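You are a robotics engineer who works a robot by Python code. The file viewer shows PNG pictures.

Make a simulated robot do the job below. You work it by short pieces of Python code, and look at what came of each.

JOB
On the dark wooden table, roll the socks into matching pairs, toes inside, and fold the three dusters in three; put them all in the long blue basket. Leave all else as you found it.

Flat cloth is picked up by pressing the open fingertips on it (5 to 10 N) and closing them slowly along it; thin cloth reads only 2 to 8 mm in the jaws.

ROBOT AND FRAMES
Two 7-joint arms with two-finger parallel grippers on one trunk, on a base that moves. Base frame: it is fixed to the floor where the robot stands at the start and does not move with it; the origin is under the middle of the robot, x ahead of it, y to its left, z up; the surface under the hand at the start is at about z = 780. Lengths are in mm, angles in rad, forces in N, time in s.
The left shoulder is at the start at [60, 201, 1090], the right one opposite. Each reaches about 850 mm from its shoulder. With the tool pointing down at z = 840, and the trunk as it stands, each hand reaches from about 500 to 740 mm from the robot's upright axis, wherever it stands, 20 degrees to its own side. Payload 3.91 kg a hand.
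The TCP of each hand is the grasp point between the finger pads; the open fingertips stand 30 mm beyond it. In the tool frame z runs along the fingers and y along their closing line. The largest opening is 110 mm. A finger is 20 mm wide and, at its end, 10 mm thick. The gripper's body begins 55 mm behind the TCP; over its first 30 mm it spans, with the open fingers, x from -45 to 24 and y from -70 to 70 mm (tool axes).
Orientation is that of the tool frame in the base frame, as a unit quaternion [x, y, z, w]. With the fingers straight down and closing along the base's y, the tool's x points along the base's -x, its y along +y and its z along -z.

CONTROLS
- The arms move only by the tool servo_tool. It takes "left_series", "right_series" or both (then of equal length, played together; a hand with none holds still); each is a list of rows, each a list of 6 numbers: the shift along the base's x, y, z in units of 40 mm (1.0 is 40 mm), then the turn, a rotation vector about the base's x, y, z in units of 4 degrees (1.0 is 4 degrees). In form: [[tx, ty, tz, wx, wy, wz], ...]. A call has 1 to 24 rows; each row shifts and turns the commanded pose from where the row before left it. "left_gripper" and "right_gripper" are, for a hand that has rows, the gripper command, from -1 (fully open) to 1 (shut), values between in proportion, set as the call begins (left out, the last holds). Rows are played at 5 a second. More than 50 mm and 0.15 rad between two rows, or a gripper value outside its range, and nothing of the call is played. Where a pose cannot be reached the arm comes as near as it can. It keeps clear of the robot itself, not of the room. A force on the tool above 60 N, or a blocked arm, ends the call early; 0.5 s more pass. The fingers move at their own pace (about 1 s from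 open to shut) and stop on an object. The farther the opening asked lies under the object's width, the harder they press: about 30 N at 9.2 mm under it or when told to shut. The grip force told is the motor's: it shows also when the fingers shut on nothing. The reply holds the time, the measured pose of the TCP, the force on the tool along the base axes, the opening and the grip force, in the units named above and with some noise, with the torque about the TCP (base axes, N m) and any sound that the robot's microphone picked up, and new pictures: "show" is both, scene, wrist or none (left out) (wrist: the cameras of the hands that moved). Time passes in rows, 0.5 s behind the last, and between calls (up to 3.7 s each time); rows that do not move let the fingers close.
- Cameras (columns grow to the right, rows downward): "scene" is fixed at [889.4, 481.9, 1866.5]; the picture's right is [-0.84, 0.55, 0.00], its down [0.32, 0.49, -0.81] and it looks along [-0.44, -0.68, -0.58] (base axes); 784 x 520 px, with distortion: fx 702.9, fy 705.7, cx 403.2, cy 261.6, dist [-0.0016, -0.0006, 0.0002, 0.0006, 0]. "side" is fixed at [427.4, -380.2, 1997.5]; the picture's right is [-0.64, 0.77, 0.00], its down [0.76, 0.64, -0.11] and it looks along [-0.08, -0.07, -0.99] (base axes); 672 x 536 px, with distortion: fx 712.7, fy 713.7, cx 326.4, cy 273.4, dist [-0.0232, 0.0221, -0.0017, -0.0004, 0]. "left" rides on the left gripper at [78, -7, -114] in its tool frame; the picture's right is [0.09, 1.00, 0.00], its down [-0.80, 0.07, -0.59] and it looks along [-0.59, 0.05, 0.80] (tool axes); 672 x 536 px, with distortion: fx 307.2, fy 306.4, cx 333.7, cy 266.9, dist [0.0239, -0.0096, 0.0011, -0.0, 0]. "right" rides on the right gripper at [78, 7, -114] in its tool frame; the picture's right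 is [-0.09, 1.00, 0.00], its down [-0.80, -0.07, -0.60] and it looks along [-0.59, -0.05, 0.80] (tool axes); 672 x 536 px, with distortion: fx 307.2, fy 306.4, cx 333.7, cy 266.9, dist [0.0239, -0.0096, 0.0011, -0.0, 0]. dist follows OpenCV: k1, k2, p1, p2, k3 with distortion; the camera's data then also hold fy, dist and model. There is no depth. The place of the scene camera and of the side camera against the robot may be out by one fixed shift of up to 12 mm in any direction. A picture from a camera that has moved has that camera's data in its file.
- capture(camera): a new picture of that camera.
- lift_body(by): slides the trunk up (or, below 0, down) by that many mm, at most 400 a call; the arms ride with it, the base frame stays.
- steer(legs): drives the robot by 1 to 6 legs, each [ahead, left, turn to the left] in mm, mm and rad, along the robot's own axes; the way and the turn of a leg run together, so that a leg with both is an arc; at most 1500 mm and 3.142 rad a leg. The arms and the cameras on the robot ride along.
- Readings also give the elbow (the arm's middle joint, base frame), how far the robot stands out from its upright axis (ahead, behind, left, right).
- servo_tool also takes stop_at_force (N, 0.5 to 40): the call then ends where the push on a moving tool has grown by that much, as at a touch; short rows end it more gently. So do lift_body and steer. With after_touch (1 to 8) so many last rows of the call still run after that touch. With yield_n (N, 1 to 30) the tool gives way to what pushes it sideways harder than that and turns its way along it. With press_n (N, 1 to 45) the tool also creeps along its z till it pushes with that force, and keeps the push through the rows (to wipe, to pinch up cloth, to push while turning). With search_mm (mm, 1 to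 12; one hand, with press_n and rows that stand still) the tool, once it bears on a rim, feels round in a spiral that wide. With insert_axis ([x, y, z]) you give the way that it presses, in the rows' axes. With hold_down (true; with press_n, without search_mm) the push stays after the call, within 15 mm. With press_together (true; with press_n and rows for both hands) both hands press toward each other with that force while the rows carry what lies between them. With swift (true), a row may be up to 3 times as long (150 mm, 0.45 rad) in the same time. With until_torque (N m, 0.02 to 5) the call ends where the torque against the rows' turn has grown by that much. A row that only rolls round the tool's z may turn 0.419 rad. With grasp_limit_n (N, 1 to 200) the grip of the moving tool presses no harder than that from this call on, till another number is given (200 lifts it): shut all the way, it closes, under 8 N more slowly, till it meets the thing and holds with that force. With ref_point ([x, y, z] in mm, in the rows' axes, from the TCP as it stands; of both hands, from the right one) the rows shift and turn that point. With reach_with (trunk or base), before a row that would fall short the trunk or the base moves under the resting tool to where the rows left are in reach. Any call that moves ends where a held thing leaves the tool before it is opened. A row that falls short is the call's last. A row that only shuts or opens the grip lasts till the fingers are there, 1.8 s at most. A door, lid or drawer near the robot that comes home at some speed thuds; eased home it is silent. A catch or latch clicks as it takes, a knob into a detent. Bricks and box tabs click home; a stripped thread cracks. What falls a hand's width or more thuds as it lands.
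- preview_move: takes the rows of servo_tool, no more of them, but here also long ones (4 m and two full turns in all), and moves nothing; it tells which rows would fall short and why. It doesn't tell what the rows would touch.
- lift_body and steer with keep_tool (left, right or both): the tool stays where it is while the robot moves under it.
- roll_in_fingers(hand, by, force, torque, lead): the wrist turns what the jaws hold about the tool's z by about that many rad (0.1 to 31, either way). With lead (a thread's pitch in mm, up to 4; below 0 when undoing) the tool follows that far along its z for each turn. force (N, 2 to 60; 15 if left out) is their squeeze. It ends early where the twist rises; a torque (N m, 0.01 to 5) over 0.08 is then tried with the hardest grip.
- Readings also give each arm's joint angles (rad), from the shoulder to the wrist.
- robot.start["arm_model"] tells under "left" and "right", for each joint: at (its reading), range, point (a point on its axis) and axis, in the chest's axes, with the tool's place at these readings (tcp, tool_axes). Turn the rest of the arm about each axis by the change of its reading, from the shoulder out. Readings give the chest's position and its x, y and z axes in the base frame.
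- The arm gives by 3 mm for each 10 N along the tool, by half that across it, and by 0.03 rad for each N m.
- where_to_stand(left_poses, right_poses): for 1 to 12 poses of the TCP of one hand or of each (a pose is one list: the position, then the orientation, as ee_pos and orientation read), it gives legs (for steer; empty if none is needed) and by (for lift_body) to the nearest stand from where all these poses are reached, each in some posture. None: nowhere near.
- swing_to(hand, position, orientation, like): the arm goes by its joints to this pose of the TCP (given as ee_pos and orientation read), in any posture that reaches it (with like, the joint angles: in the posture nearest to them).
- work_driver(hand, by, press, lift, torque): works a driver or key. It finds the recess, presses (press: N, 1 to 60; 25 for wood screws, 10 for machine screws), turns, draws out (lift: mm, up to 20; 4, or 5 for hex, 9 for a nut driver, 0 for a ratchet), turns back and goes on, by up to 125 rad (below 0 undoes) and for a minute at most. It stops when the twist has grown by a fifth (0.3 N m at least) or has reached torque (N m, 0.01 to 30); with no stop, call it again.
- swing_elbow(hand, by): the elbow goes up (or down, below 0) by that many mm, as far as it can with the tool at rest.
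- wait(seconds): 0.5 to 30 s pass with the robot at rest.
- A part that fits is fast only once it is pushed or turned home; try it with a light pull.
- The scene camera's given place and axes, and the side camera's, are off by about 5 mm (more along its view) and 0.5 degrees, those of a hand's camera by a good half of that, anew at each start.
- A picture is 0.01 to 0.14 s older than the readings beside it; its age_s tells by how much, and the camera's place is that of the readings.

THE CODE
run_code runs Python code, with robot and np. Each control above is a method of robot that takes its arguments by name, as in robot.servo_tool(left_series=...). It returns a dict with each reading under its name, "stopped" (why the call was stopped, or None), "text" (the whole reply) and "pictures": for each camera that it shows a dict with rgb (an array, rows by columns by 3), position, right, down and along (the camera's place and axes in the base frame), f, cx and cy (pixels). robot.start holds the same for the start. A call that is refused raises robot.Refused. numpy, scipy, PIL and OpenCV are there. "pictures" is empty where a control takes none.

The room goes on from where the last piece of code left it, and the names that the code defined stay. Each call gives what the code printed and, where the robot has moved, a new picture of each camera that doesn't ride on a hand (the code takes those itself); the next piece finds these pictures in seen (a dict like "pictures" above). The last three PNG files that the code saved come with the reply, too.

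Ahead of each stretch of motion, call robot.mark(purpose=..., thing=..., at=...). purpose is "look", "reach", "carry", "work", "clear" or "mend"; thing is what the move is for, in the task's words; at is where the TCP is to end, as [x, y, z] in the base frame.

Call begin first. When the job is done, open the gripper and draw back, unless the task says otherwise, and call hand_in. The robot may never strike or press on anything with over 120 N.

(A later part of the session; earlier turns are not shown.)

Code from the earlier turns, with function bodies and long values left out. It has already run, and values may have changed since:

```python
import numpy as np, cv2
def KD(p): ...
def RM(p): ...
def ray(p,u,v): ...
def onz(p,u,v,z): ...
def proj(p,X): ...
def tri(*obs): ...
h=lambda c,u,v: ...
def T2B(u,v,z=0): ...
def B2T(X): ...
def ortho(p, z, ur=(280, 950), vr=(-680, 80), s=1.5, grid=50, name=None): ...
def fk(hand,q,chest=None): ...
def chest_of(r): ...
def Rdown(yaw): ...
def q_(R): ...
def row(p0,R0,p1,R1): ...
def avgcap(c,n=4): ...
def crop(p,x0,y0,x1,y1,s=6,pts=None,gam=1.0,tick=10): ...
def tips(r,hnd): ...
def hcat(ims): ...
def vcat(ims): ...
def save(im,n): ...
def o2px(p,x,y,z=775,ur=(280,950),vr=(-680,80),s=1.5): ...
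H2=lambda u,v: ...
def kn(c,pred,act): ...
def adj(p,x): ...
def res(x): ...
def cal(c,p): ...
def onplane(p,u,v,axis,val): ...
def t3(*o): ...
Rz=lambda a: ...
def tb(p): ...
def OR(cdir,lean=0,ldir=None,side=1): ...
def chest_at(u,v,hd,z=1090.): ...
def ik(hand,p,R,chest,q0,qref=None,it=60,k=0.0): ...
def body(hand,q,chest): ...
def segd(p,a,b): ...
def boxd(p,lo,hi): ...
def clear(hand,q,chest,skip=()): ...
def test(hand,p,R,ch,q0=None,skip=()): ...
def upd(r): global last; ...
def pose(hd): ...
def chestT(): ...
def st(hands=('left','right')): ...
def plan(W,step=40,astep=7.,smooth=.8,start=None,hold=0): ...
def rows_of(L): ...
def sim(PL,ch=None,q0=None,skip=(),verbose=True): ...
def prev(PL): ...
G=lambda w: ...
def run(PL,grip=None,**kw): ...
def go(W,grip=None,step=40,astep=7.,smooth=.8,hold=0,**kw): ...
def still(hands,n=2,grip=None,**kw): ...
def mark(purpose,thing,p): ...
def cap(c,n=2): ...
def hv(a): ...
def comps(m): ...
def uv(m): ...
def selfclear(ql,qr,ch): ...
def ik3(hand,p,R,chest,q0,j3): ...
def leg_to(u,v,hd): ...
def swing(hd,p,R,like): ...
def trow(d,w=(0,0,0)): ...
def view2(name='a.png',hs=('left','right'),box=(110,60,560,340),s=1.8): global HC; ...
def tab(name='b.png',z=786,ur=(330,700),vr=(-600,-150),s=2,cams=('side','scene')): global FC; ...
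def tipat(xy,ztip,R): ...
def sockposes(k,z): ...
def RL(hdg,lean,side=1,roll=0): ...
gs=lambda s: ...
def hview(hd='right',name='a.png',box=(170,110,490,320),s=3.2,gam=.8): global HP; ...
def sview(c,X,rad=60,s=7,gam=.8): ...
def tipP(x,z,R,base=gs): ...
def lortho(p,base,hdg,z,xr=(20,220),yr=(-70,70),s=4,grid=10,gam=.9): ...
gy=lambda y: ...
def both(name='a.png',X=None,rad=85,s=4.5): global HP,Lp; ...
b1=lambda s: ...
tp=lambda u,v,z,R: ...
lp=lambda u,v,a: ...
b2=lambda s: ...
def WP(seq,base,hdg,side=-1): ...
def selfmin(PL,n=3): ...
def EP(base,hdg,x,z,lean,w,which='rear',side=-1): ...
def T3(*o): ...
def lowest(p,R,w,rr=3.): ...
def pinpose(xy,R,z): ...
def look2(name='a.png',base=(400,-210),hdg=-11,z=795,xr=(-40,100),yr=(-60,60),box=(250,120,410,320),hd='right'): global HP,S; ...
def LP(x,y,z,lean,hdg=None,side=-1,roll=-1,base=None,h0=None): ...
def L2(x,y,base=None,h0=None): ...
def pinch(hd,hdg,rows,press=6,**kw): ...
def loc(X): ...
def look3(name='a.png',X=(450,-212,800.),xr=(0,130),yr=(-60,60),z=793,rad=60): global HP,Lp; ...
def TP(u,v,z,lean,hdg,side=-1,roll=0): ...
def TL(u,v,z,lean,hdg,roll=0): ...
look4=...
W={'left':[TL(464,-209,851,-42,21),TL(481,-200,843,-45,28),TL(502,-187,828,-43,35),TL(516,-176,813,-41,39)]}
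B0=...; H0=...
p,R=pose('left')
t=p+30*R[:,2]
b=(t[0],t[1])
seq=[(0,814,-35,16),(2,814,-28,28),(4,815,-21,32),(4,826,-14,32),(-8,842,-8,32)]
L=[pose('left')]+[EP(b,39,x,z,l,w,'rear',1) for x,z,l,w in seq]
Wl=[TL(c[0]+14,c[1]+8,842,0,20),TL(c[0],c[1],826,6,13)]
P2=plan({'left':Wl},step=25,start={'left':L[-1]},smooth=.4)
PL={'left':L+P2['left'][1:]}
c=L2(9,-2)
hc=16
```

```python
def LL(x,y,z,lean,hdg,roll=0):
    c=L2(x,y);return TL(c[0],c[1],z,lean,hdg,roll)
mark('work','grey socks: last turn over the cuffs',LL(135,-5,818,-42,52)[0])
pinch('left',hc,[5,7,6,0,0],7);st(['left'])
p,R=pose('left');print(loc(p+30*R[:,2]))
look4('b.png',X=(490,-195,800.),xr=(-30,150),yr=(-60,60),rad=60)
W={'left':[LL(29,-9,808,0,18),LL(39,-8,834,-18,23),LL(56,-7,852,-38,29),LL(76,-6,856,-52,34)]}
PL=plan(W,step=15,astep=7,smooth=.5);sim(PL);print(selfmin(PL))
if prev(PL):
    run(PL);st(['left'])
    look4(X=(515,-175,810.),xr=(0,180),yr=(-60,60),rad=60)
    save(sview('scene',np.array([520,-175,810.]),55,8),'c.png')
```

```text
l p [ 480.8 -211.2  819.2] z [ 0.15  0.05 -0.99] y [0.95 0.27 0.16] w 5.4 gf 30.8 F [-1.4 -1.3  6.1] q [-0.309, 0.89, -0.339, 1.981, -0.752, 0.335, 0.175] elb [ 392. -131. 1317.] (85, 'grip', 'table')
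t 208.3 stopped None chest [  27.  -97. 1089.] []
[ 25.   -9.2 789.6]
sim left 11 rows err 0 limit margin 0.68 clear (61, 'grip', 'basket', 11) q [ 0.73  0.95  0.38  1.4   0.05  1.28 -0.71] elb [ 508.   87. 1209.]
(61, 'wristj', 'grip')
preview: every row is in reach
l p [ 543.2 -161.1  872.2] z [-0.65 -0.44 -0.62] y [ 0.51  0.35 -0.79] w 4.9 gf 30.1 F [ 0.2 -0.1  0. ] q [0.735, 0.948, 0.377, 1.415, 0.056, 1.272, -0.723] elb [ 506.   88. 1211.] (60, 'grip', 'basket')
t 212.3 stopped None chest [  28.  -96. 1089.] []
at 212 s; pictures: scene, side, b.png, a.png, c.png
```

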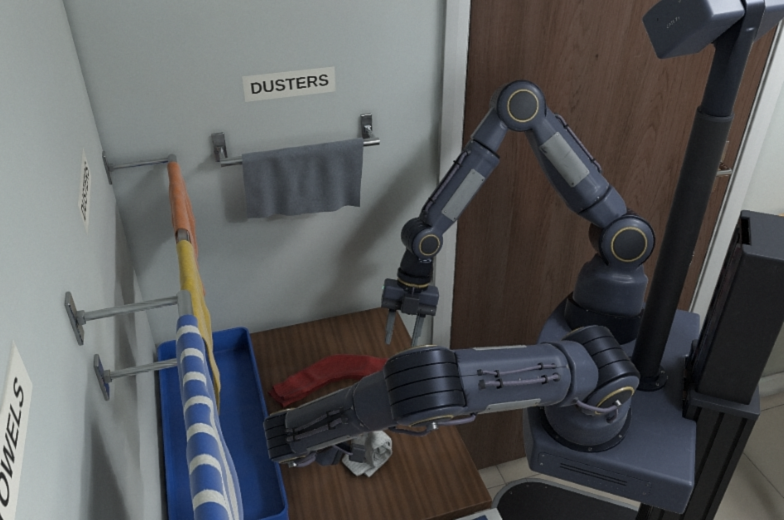

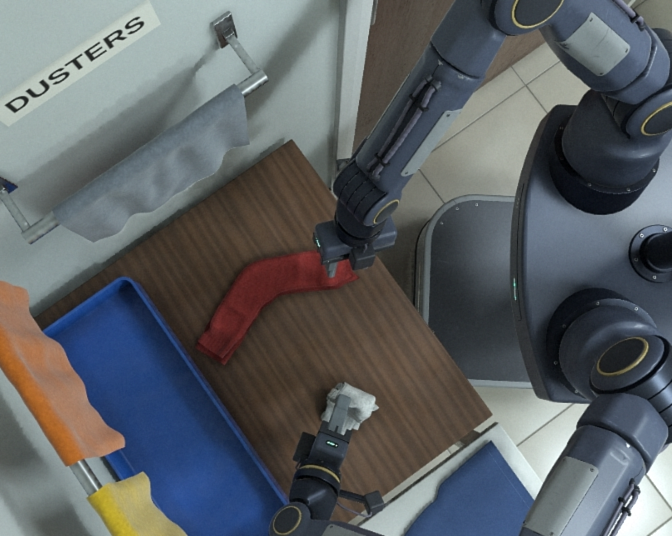

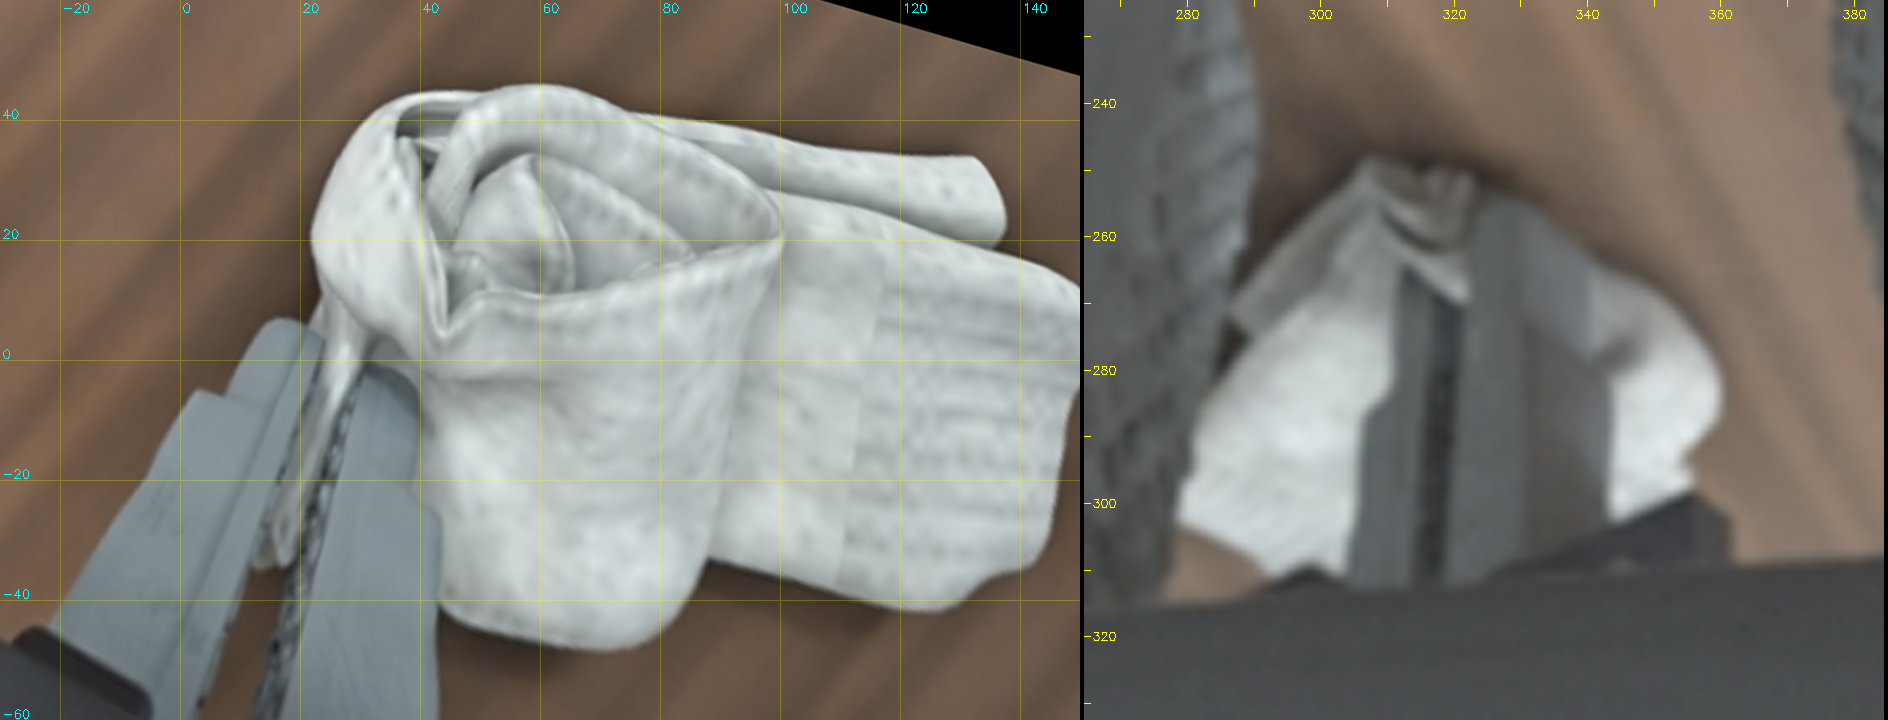

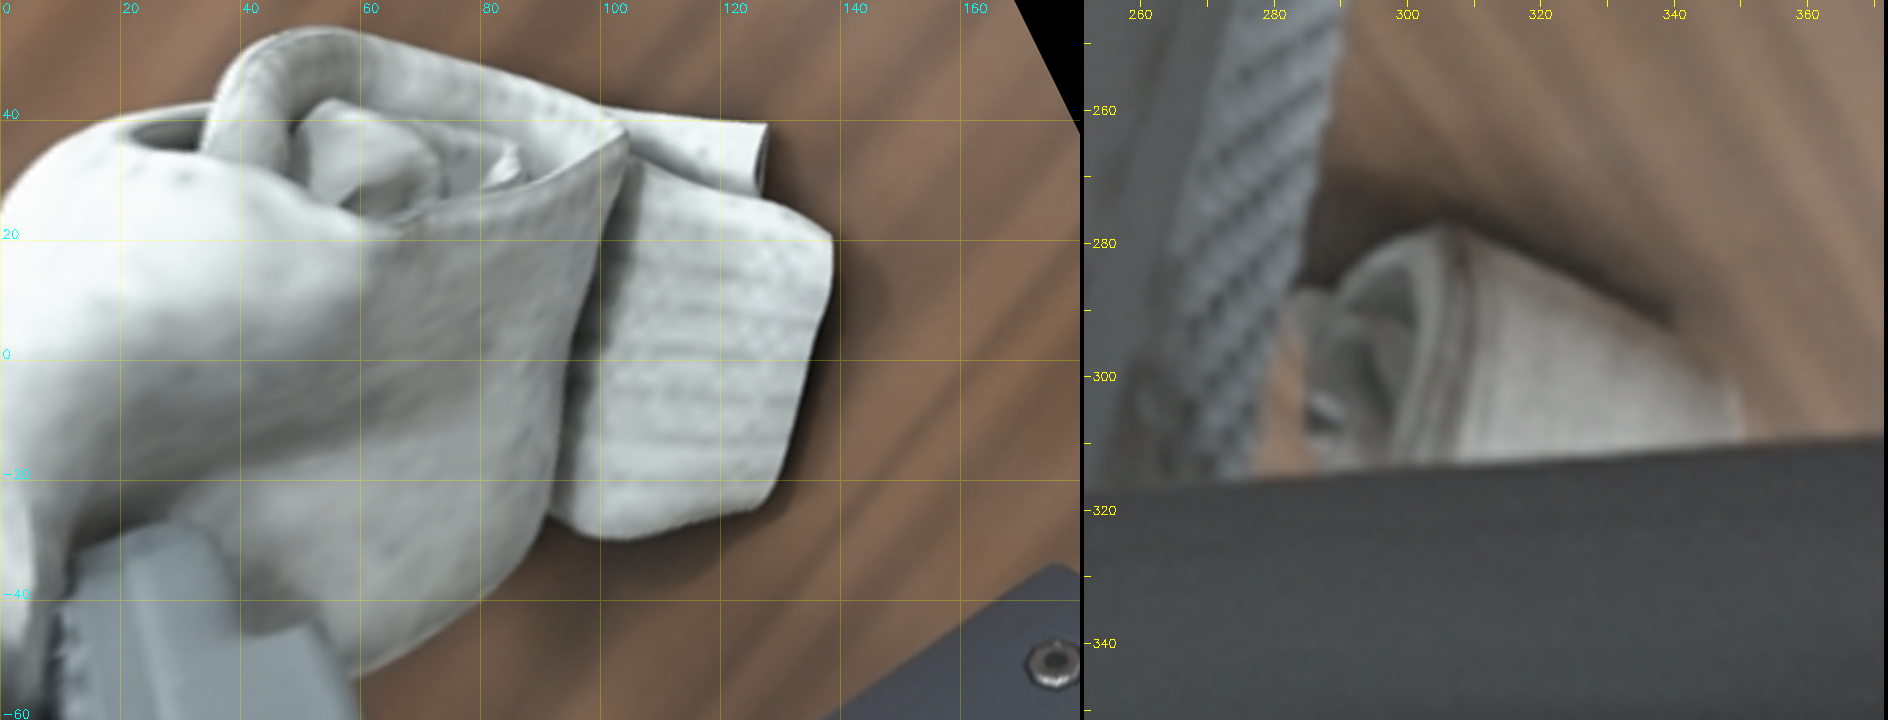

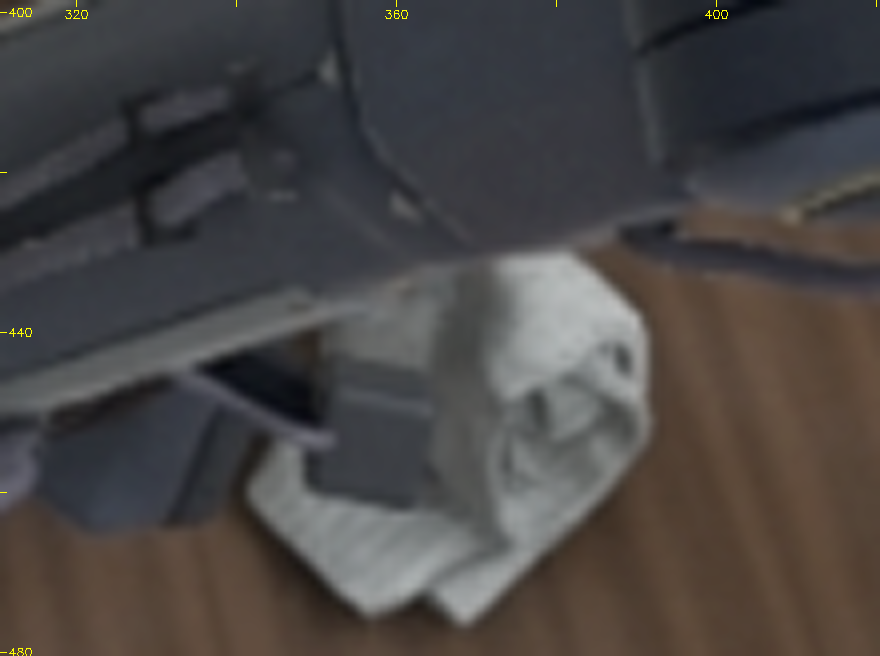

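```python
W={'left':[LL(97,-5,851,-52,39),LL(120,-3,839,-48,45),LL(138,-1,822,-42,50)]}
PL=plan(W,step=13,astep=7,smooth=.5);sim(PL);print(selfmin(PL))
if prev(PL):
    run(PL);st(['left'])
    Lp=cap('left',4);S=cap('side',4)
    save(hcat([lortho(Lp,B0,H0,793,(30,190),(-60,70),5.5),lortho(S,B0,H0,800,(30,190),(-60,70),5.5)]),'a.png')
    save(sview('scene',np.array([555,-150,800.]),55,8),'c.png')
```

```text
sim left 7 rows err 0 limit margin 0.73 clear (38, 'grip', 'basket', 7) q [ 0.81  0.89  0.31  1.47  0.08  1.04 -0.66] elb [ 497.  112. 1224.]
(228, 'grip', 'grip')
preview: every row is in reach
l p [ 582.1 -118.8  843.7] z [-0.43 -0.52 -0.74] y [ 0.48  0.57 -0.67] w 4.9 gf 29.7 F [ 0.1 -0.2  0.1] q [0.812, 0.885, 0.309, 1.477, 0.084, 1.037, -0.663] elb [ 495.  111. 1225.] (39, 'grip', 'basket')
t 214.2 stopped None chest [  28.  -96. 1089.] []
at 214 s; pictures: scene, side, a.png, c.png
```

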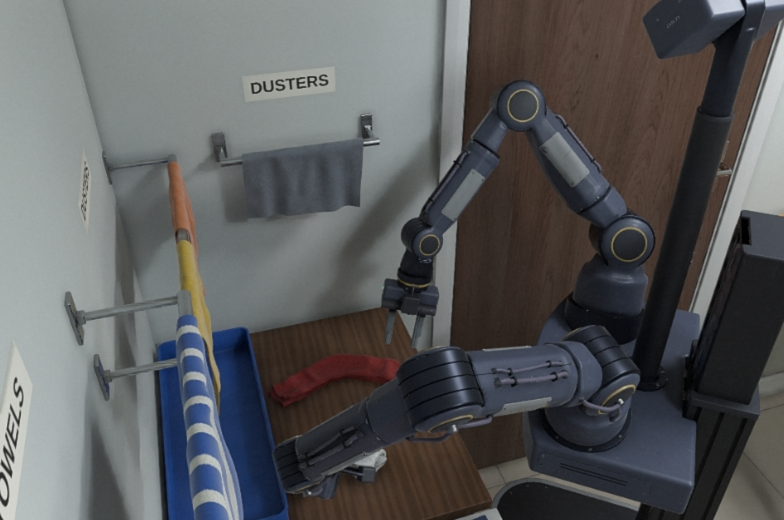

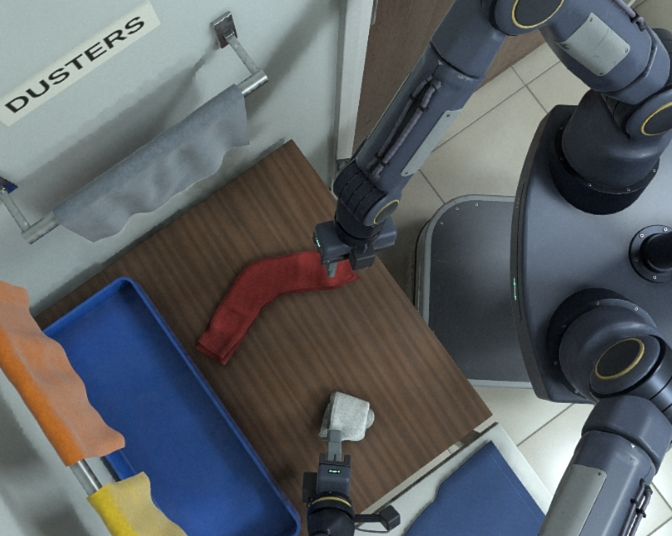

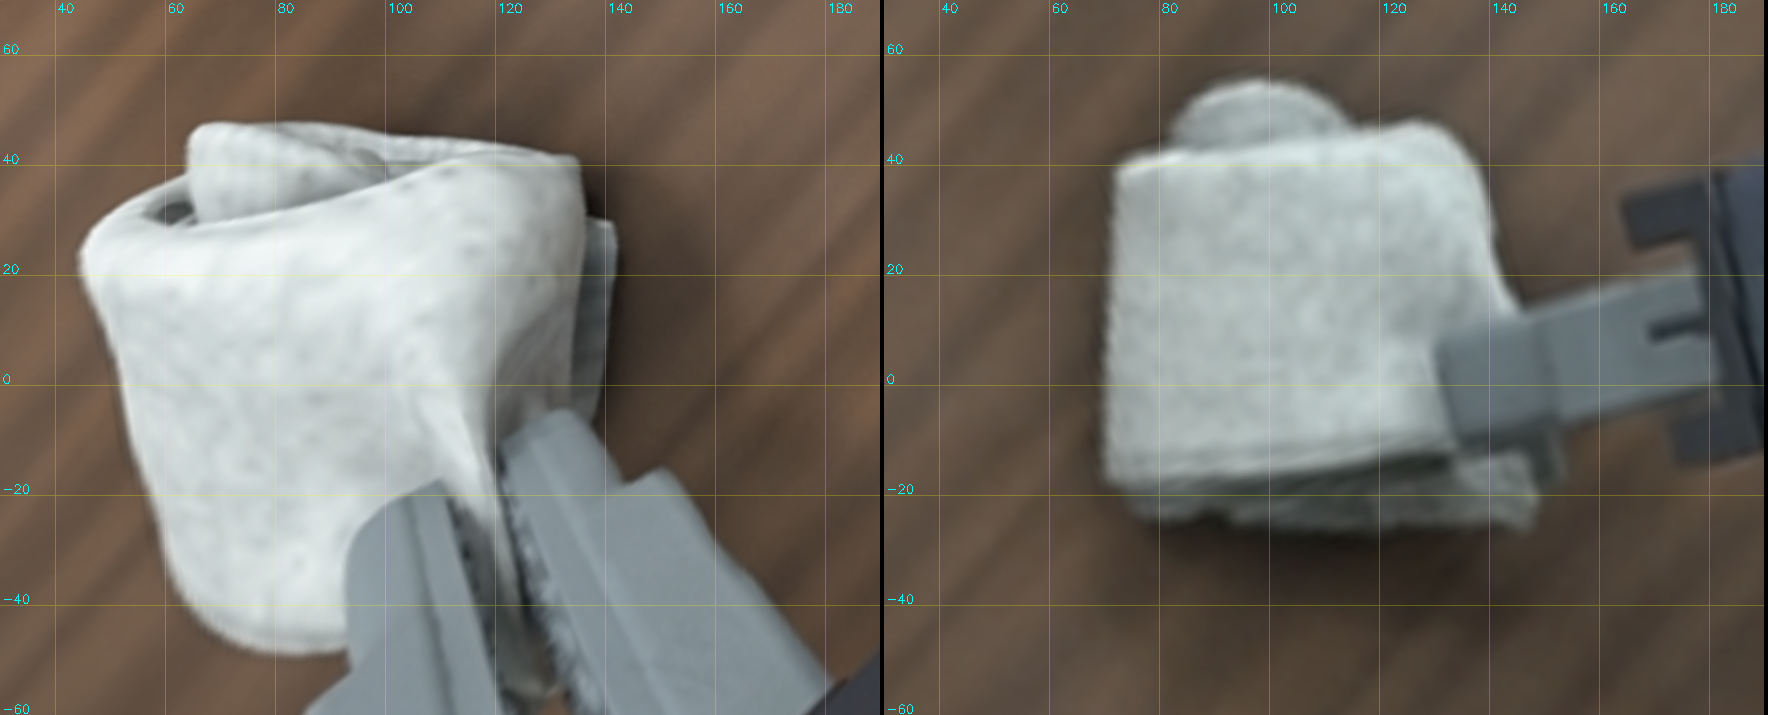

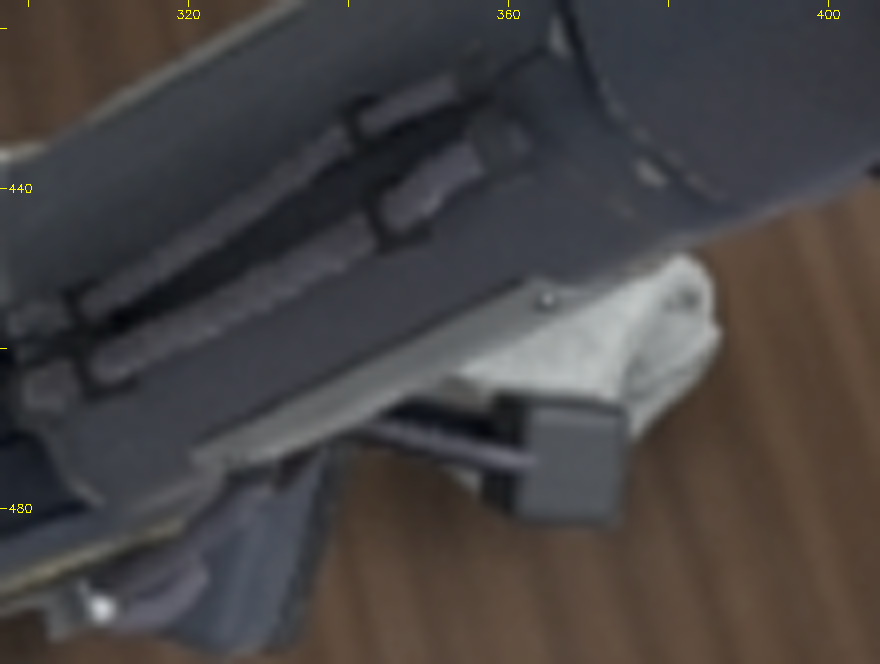

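```python
p,R=pose('left');t=p+30*R[:,2];b=(t[0],t[1])
seq=[(0,823,-35,16),(2,822,-28,28),(3,823,-21,34),(2,834,-14,34),(-8,848,-7,34)]
L=[pose('left')]+[EP(b,50,x,z,l,w,'rear',1) for x,z,l,w in seq]
P2=plan({'left':[LL(118,8,856,0,42)]},step=25,start={'left':L[-1]},smooth=.4)
PL={'left':L+P2['left'][1:]};sim(PL);print(selfmin(PL))
mark('clear','grey sock roll: let go after the last turn',PL['left'][-1][0])
if prev(PL):
    run(PL,{'left':34});st(['left'])
    Lp=cap('left',4);S=cap('side',4)
    save(hcat([lortho(Lp,B0,H0,793,(30,190),(-60,70),5.5),sview('scene',np.array([555,-150,800.]),55,8)]),'a.png')
```

```text
sim left 8 rows err 0 limit margin 0.78 clear (38, 'grip', 'basket', 0) q [ 0.11  0.61 -0.13  1.87 -0.46  0.64 -0.01] elb [ 422.   -3. 1341.]
(167, 'grip', 'grip')
preview: every row is in reach
l p [ 548.4 -138.9  886. ] z [ 0. -0. -1.] y [0.75 0.67 0.  ] w 34.0 gf 0.1 F [ 0.2 -0.  -0.3] q [0.112, 0.606, -0.133, 1.876, -0.459, 0.635, -0.023] elb [ 419.   -2. 1343.] (143, 'grip', 'basket')
t 216.4 stopped None chest [  28.  -96. 1089.] []
at 216 s; pictures: scene, side, a.png
```

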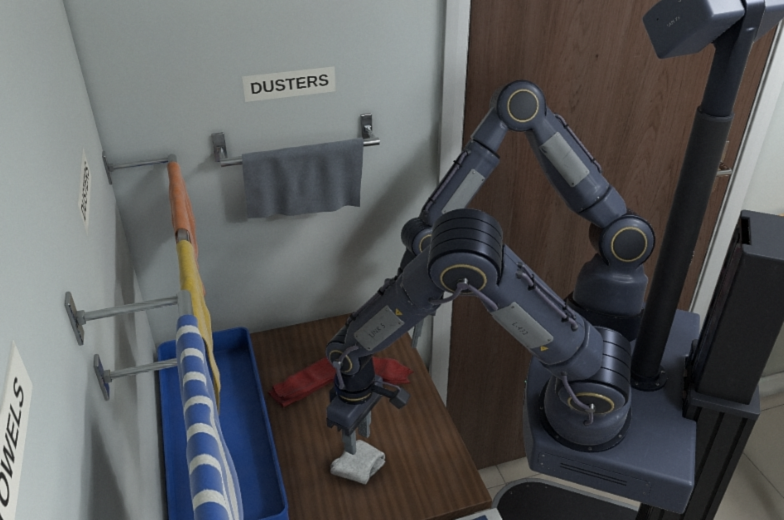

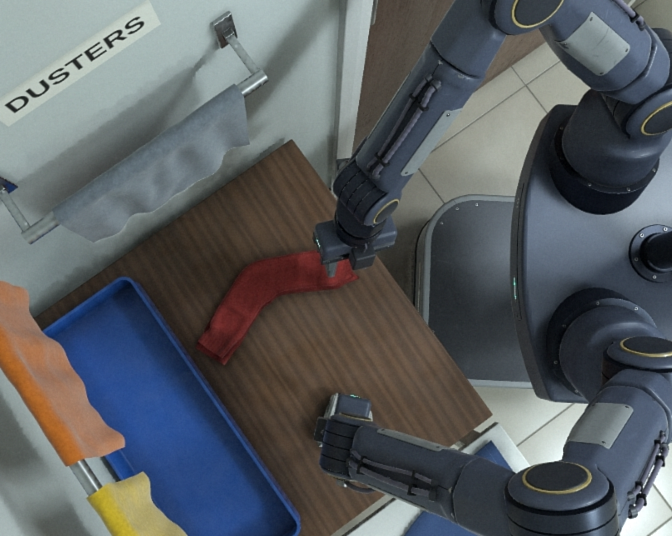

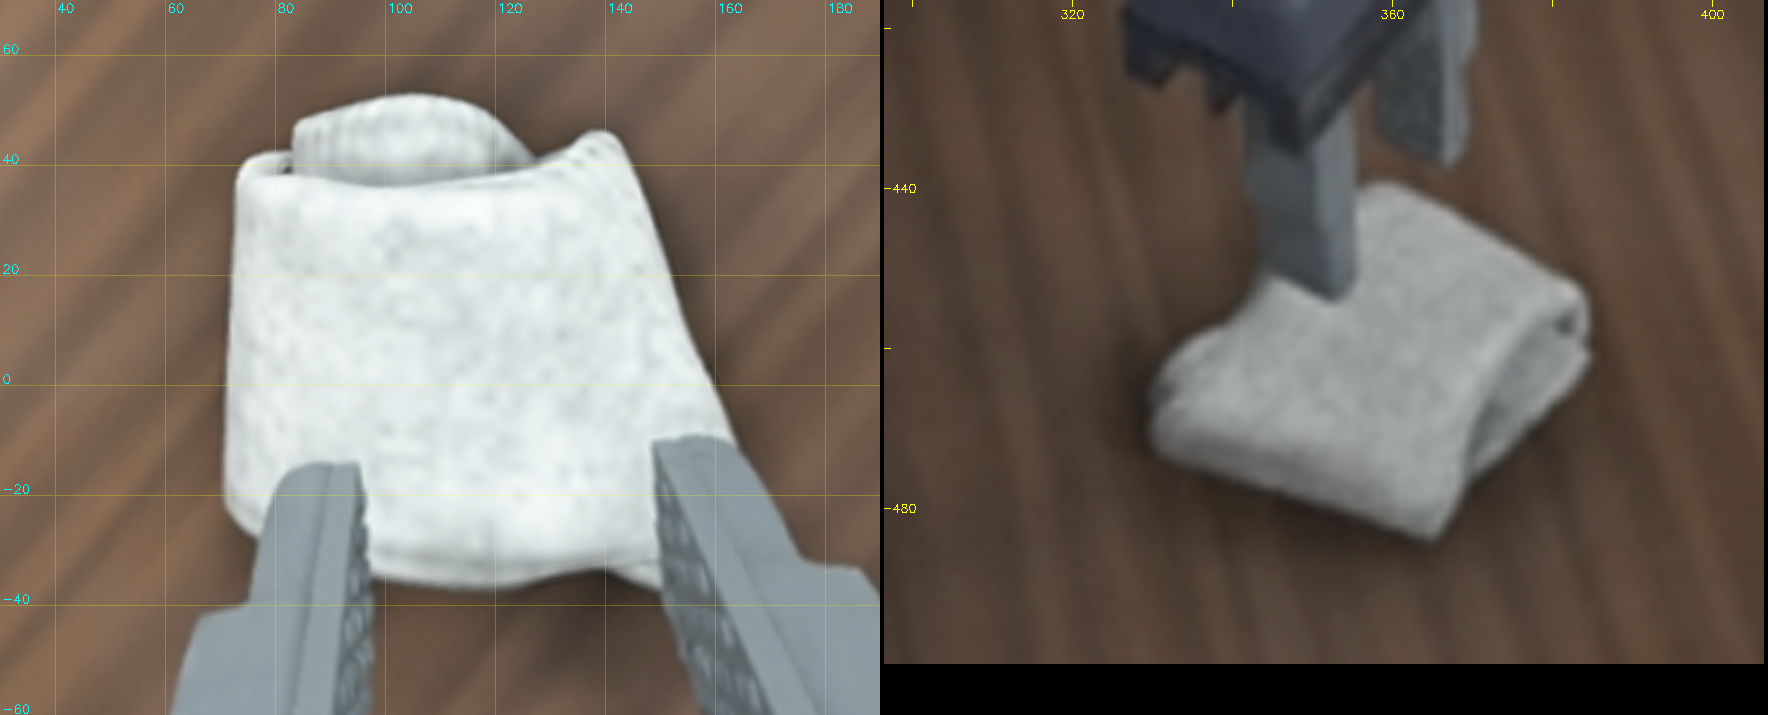

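```python
st(['left','right'])
tab('b.png',786,(330,900),(-600,0),1.4)
```

```text
l p [ 548.4 -138.9  886. ] z [ 0. -0. -1.] y [0.75 0.67 0.  ] w 34.0 gf 0.1 F [ 0.2 -0.  -0.3] q [0.112, 0.606, -0.133, 1.876, -0.459, 0.635, -0.023] elb [ 419.   -2. 1343.] (143, 'grip', 'basket')
r p [ 392.9 -346.8  908.6] z [ 0.25  0.2  -0.95] y [-0.93  0.34 -0.17] w 43.9 gf 0.0 F [ 0.3 -0.2 -0.2] q [-0.3, 0.834, 0.152, 1.803, -0.37, 0.483, -1.199] elb [ 131. -445. 1328.] (70, 'elbow', 'rwall')
t 216.4 stopped None chest [  28.  -96. 1089.] []
at 216 s; pictures: b.png
```

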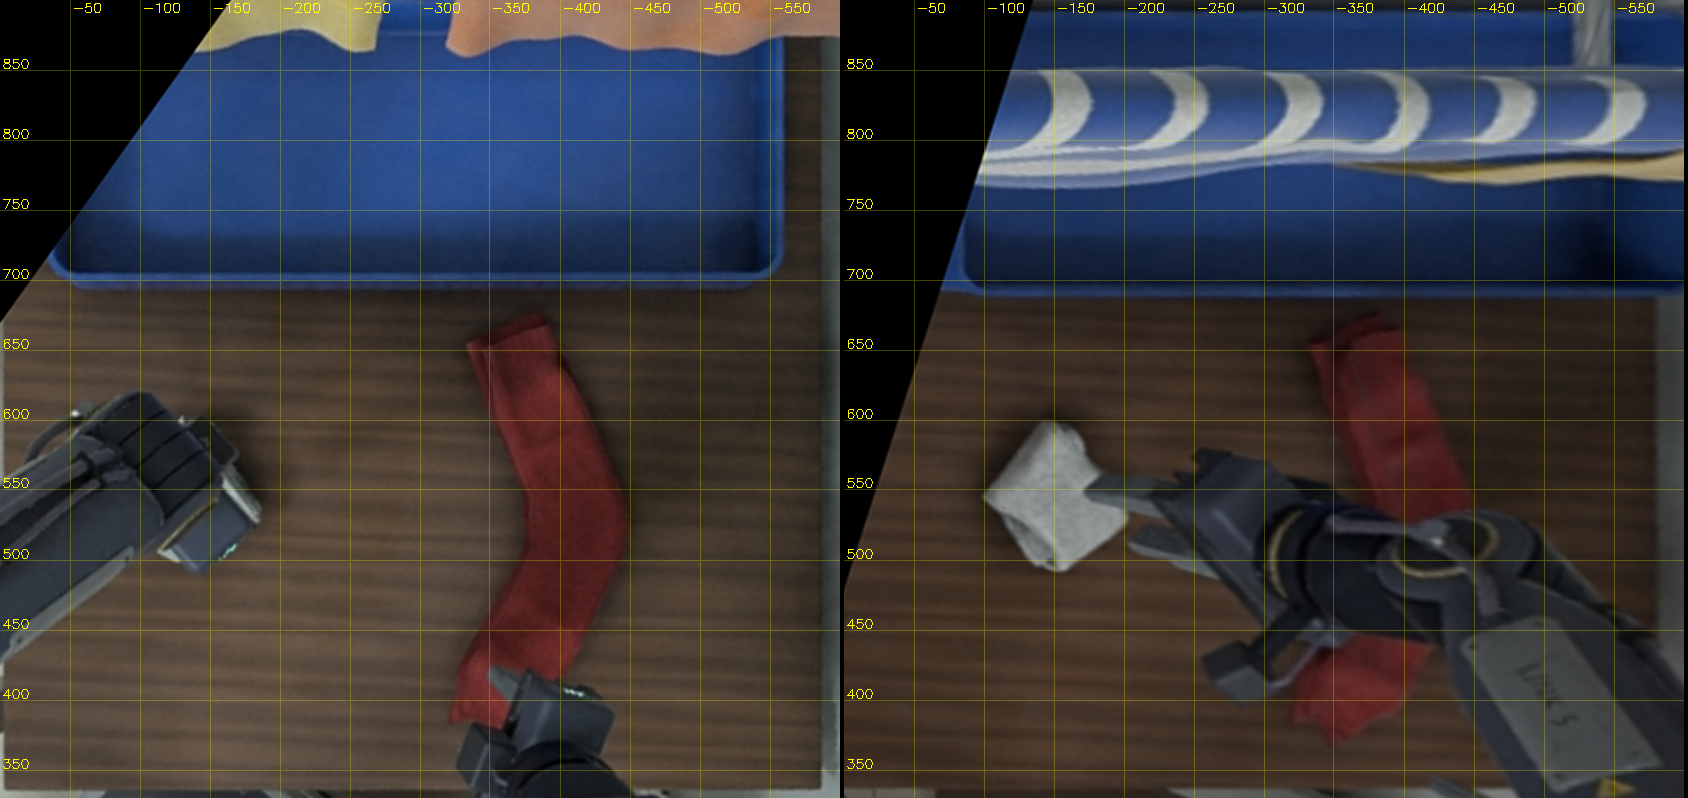

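```python
hc=52
for roll,uu in((12,830),(20,830),(26,830)):
    Wl=[LL(137,8,815,-8,hc,4),LL(137,8,792,-10,hc,5),LL(123,4,792,-10,hc,5),LL(125,4,880,-18,hc+5,8),TL(680,-118,915,-20,75,roll),TL(790,-112,905,-18,88,roll),TL(uu,-112,860,-15,90,roll),TL(uu,-100,805,-8,90,roll)]
    PL=plan({'left':Wl},step=30);o=sim(PL,skip=('basket',));print(selfmin(PL),clear('left',o['left'],chestT()))
```

```text
sim left 20 rows err 0 limit margin 0.76 clear (-50, 'wristj', 'yellow', 16) q [ 0.46  1.09 -0.12  0.85 -0.13  0.81  0.21] elb [ 521.    2. 1190.]
(168, 'grip', 'grip') (10, 'fore', 'yellow')
sim left 20 rows err 0 limit margin 0.76 clear (-19, 'wristj', 'yellow', 16) q [ 0.42  1.02 -0.19  1.05 -0.11  0.54  0.24] elb [ 511.   -4. 1214.]
(168, 'grip', 'grip') (28, 'fore', 'yellow')
sim left 20 rows err 0 limit margin 0.76 clear (3, 'wristj', 'yellow', 17) q [ 0.36  1.   -0.27  1.17 -0.06  0.35  0.24] elb [ 505.  -15. 1226.]
(168, 'grip', 'grip') (33, 'grip', 'basket')
at 216 s; pictures: none, as the robot has not moved
```

```python
carry=[LL(125,4,850,-16,hc+3,10),TL(620,-122,905,-20,68,26),TL(740,-116,908,-20,84,36),TL(805,-116,892,-18,90,34),TL(830,-116,850,-14,90,25)]
Wl=[LL(137,8,815,-8,hc,5),LL(137,8,792,-10,hc,6),LL(123,4,792,-10,hc,6)]+carry+[TL(832,-100,805,-8,90,19)]
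PL=plan({'left':Wl},step=30);o=sim(PL);print(selfmin(PL),clear('left',o['left'],chestT()))
mark('reach','grey sock roll: cuff end',LL(139,8,790,-10,hc,6)[0])
go({'left':[LL(139,8,828,-7,hc,4),LL(139,8,794,-11,hc,6)]},{'left':46},step=[22,14],smooth=.5)
still(['left'],5,press_n=7);st(['left'])
Lp=cap('left',4)
save(hcat([lortho(Lp,B0,H0,793,(30,190),(-60,70),5.5),sview('scene',np.array([555,-150,800.]),55,8)]),'a.png')
```

```text
sim left 20 rows err 0 limit margin 0.68 clear (13, 'wristj', 'yellow', 18) q [ 0.35  1.05 -0.33  1.01  0.11  0.58  0.11] elb [ 510.  -24. 1212.]
(168, 'grip', 'grip') (24, 'fore', 'yellow')
l p [ 565.7 -120.3  822.3] z [-0.04 -0.21 -0.98] y [ 0.6   0.77 -0.19] w 46.1 gf 0.6 F [-0.1  0.4  5.6] q [0.449, 0.726, 0.019, 1.843, -0.267, 0.426, -0.201] elb [ 466.   40. 1293.] (84, 'grip', 'basket')
t 219.3 stopped None chest [  27.  -96. 1089.] []
at 219 s; pictures: scene, side, a.png
```

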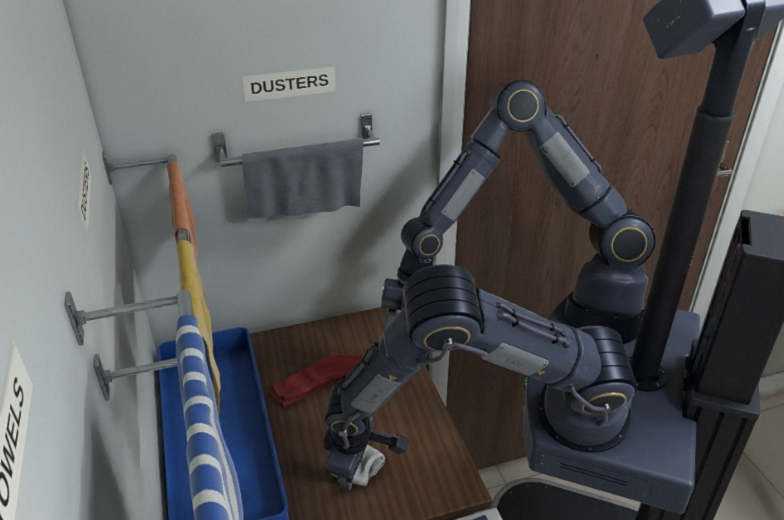

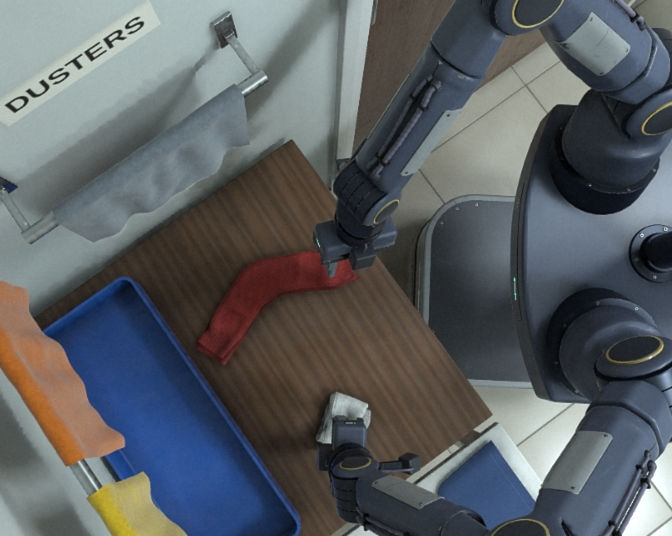

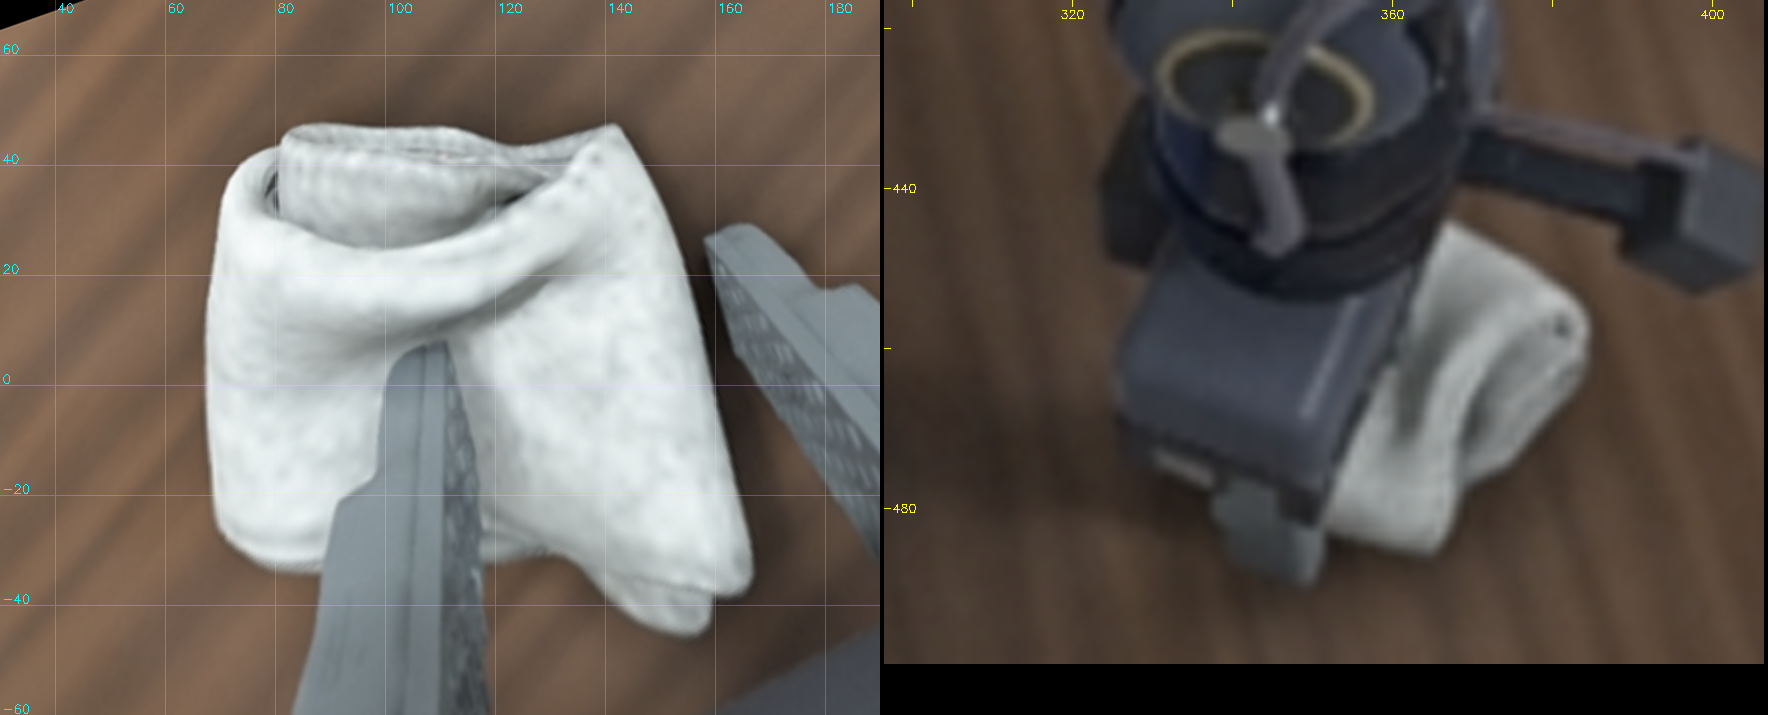

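```python
mark('carry','grey sock roll to the blue basket',TL(832,-105,805,-8,90,19)[0])
pinch('left',hc,[-5,-7,-5,0,0],7);st(['left'])
p,R=pose('left');print(loc(p+30*R[:,2]))
go({'left':[LL(122,4,825,-14,hc,8),LL(126,4,865,-18,hc+4,14)]},step=24,smooth=.5);st(['left'])
Lp=cap('left',4)
save(hcat([crop(Lp,220,60,440,320,2.6,tick=20),sview('scene',np.array([555,-140,840.]),55,7)]),'a.png')
```

```text
l p [ 555.2 -134.8  824. ] z [-0.04 -0.22 -0.98] y [ 0.6   0.78 -0.2 ] w 7.8 gf 17.0 F [-0.9  0.3  7.8] q [0.396, 0.726, 0.002, 1.868, -0.267, 0.401, -0.155] elb [ 464.   29. 1297.] (87, 'grip', 'table')
t 221.7 stopped None chest [  27.  -96. 1089.] []
[121.4   2.6 794.7]
l p [ 556.  -124.7  890.9] z [ 0.04 -0.38 -0.93] y [ 0.53  0.79 -0.3 ] w 7.7 gf 16.8 F [-0.4 -0.1 -0.4] q [0.611, 0.513, 0.206, 1.983, -0.115, 0.387, -0.283] elb [ 422.   90. 1333.] (136, 'grip', 'basket')
t 222.9 stopped None chest [  28.  -96. 1089.] []
at 224 s; pictures: scene, side, a.png
```

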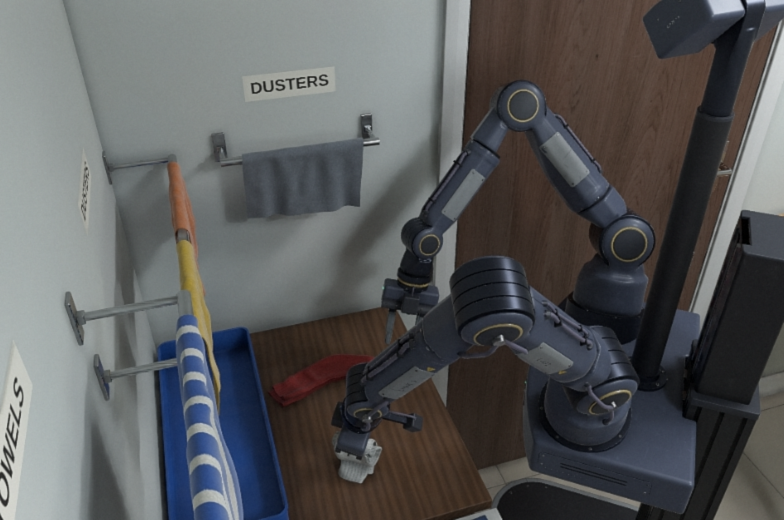

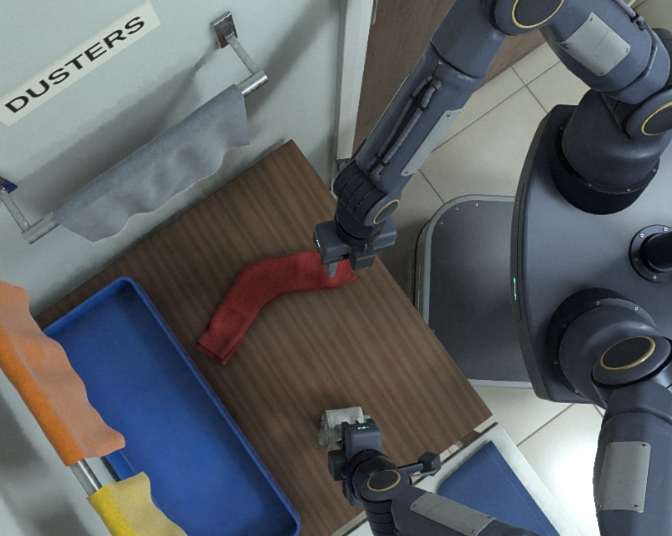

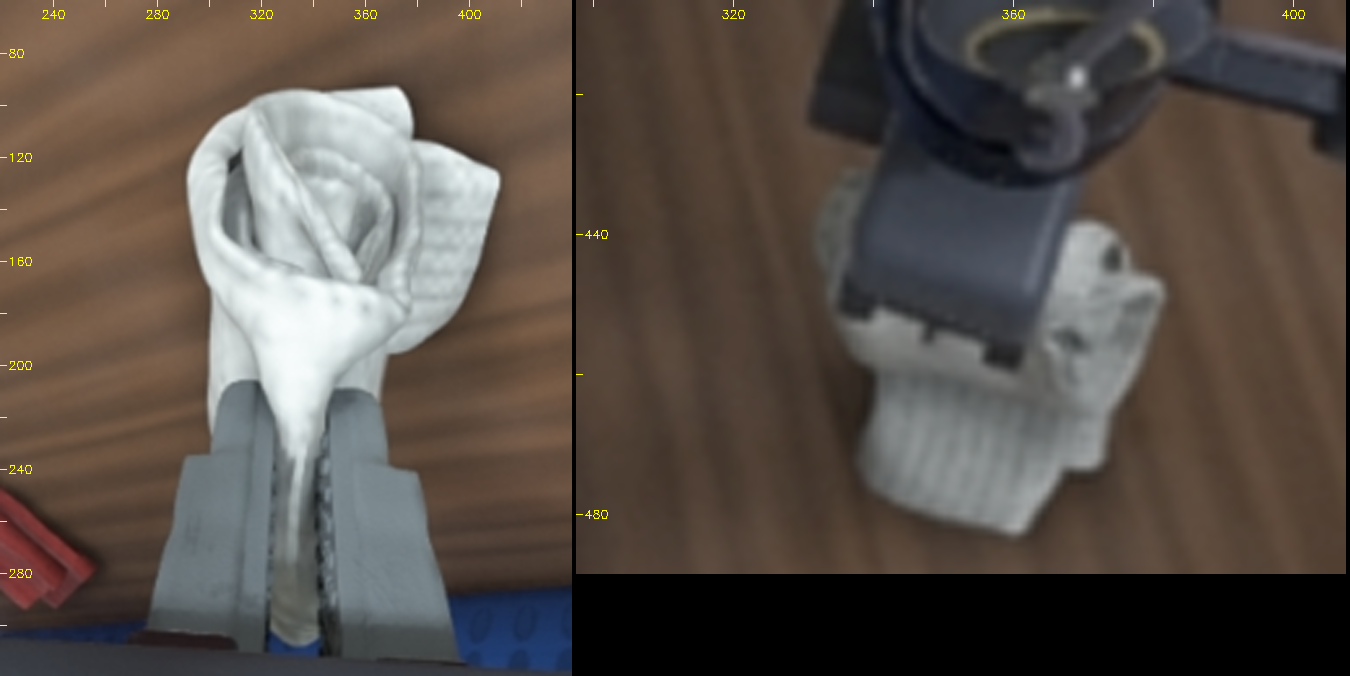

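```python
W1=[TL(575,-130,915,-18,95,12),TL(620,-115,950,-32,150,8),TL(690,-106,958,-42,180,0),TL(745,-105,935,-42,180,0)]
W2=[TL(775,-105,898,-40,180),TL(838,-105,842,-38,180),TL(815,-105,836,-33,180),TL(795,-105,820,-27,180)]
PL=plan({'left':W1+W2},step=30,astep=8);o=sim(PL);print(selfmin(PL))
PL=plan({'left':W1},step=34,astep=8);o=sim(PL)
if prev(PL):
    run(PL);st(['left'])
    Lp=cap('left',4)
    save(hcat([crop(Lp,160,20,500,330,2.2,tick=20),sview('scene',np.array([760,-105,870.]),70,6)]),'a.png')
```

```text
sim left 25 rows err 0 limit margin 0.54 clear (34, 'grip', 'basket', 25) q [ 0.01  1.04 -0.72  1.34  0.4   0.32  1.58] elb [ 467. -104. 1249.]
(176, 'cam', 'grip')
sim left 19 rows err 0 limit margin 0.54 clear (60, 'grip', 'yellow', 19) q [-0.34  0.78 -0.93  1.77  0.4  -0.    1.58] elb [ 380. -105. 1342.]
preview: every row is in reach
l p [ 725.2 -104.5  957.2] z [ 0.67  0.   -0.74] y [-0.74  0.   -0.67] w 7.5 gf 16.1 F [-0.4  0.1 -0.1] q [-0.333, 0.766, -0.918, 1.784, 0.463, -0.017, 1.508] elb [ 378. -103. 1344.] (61, 'grip', 'yellow')
t 228.4 stopped None chest [  28.  -97. 1089.] []
at 229 s; pictures: scene, side, a.png
```

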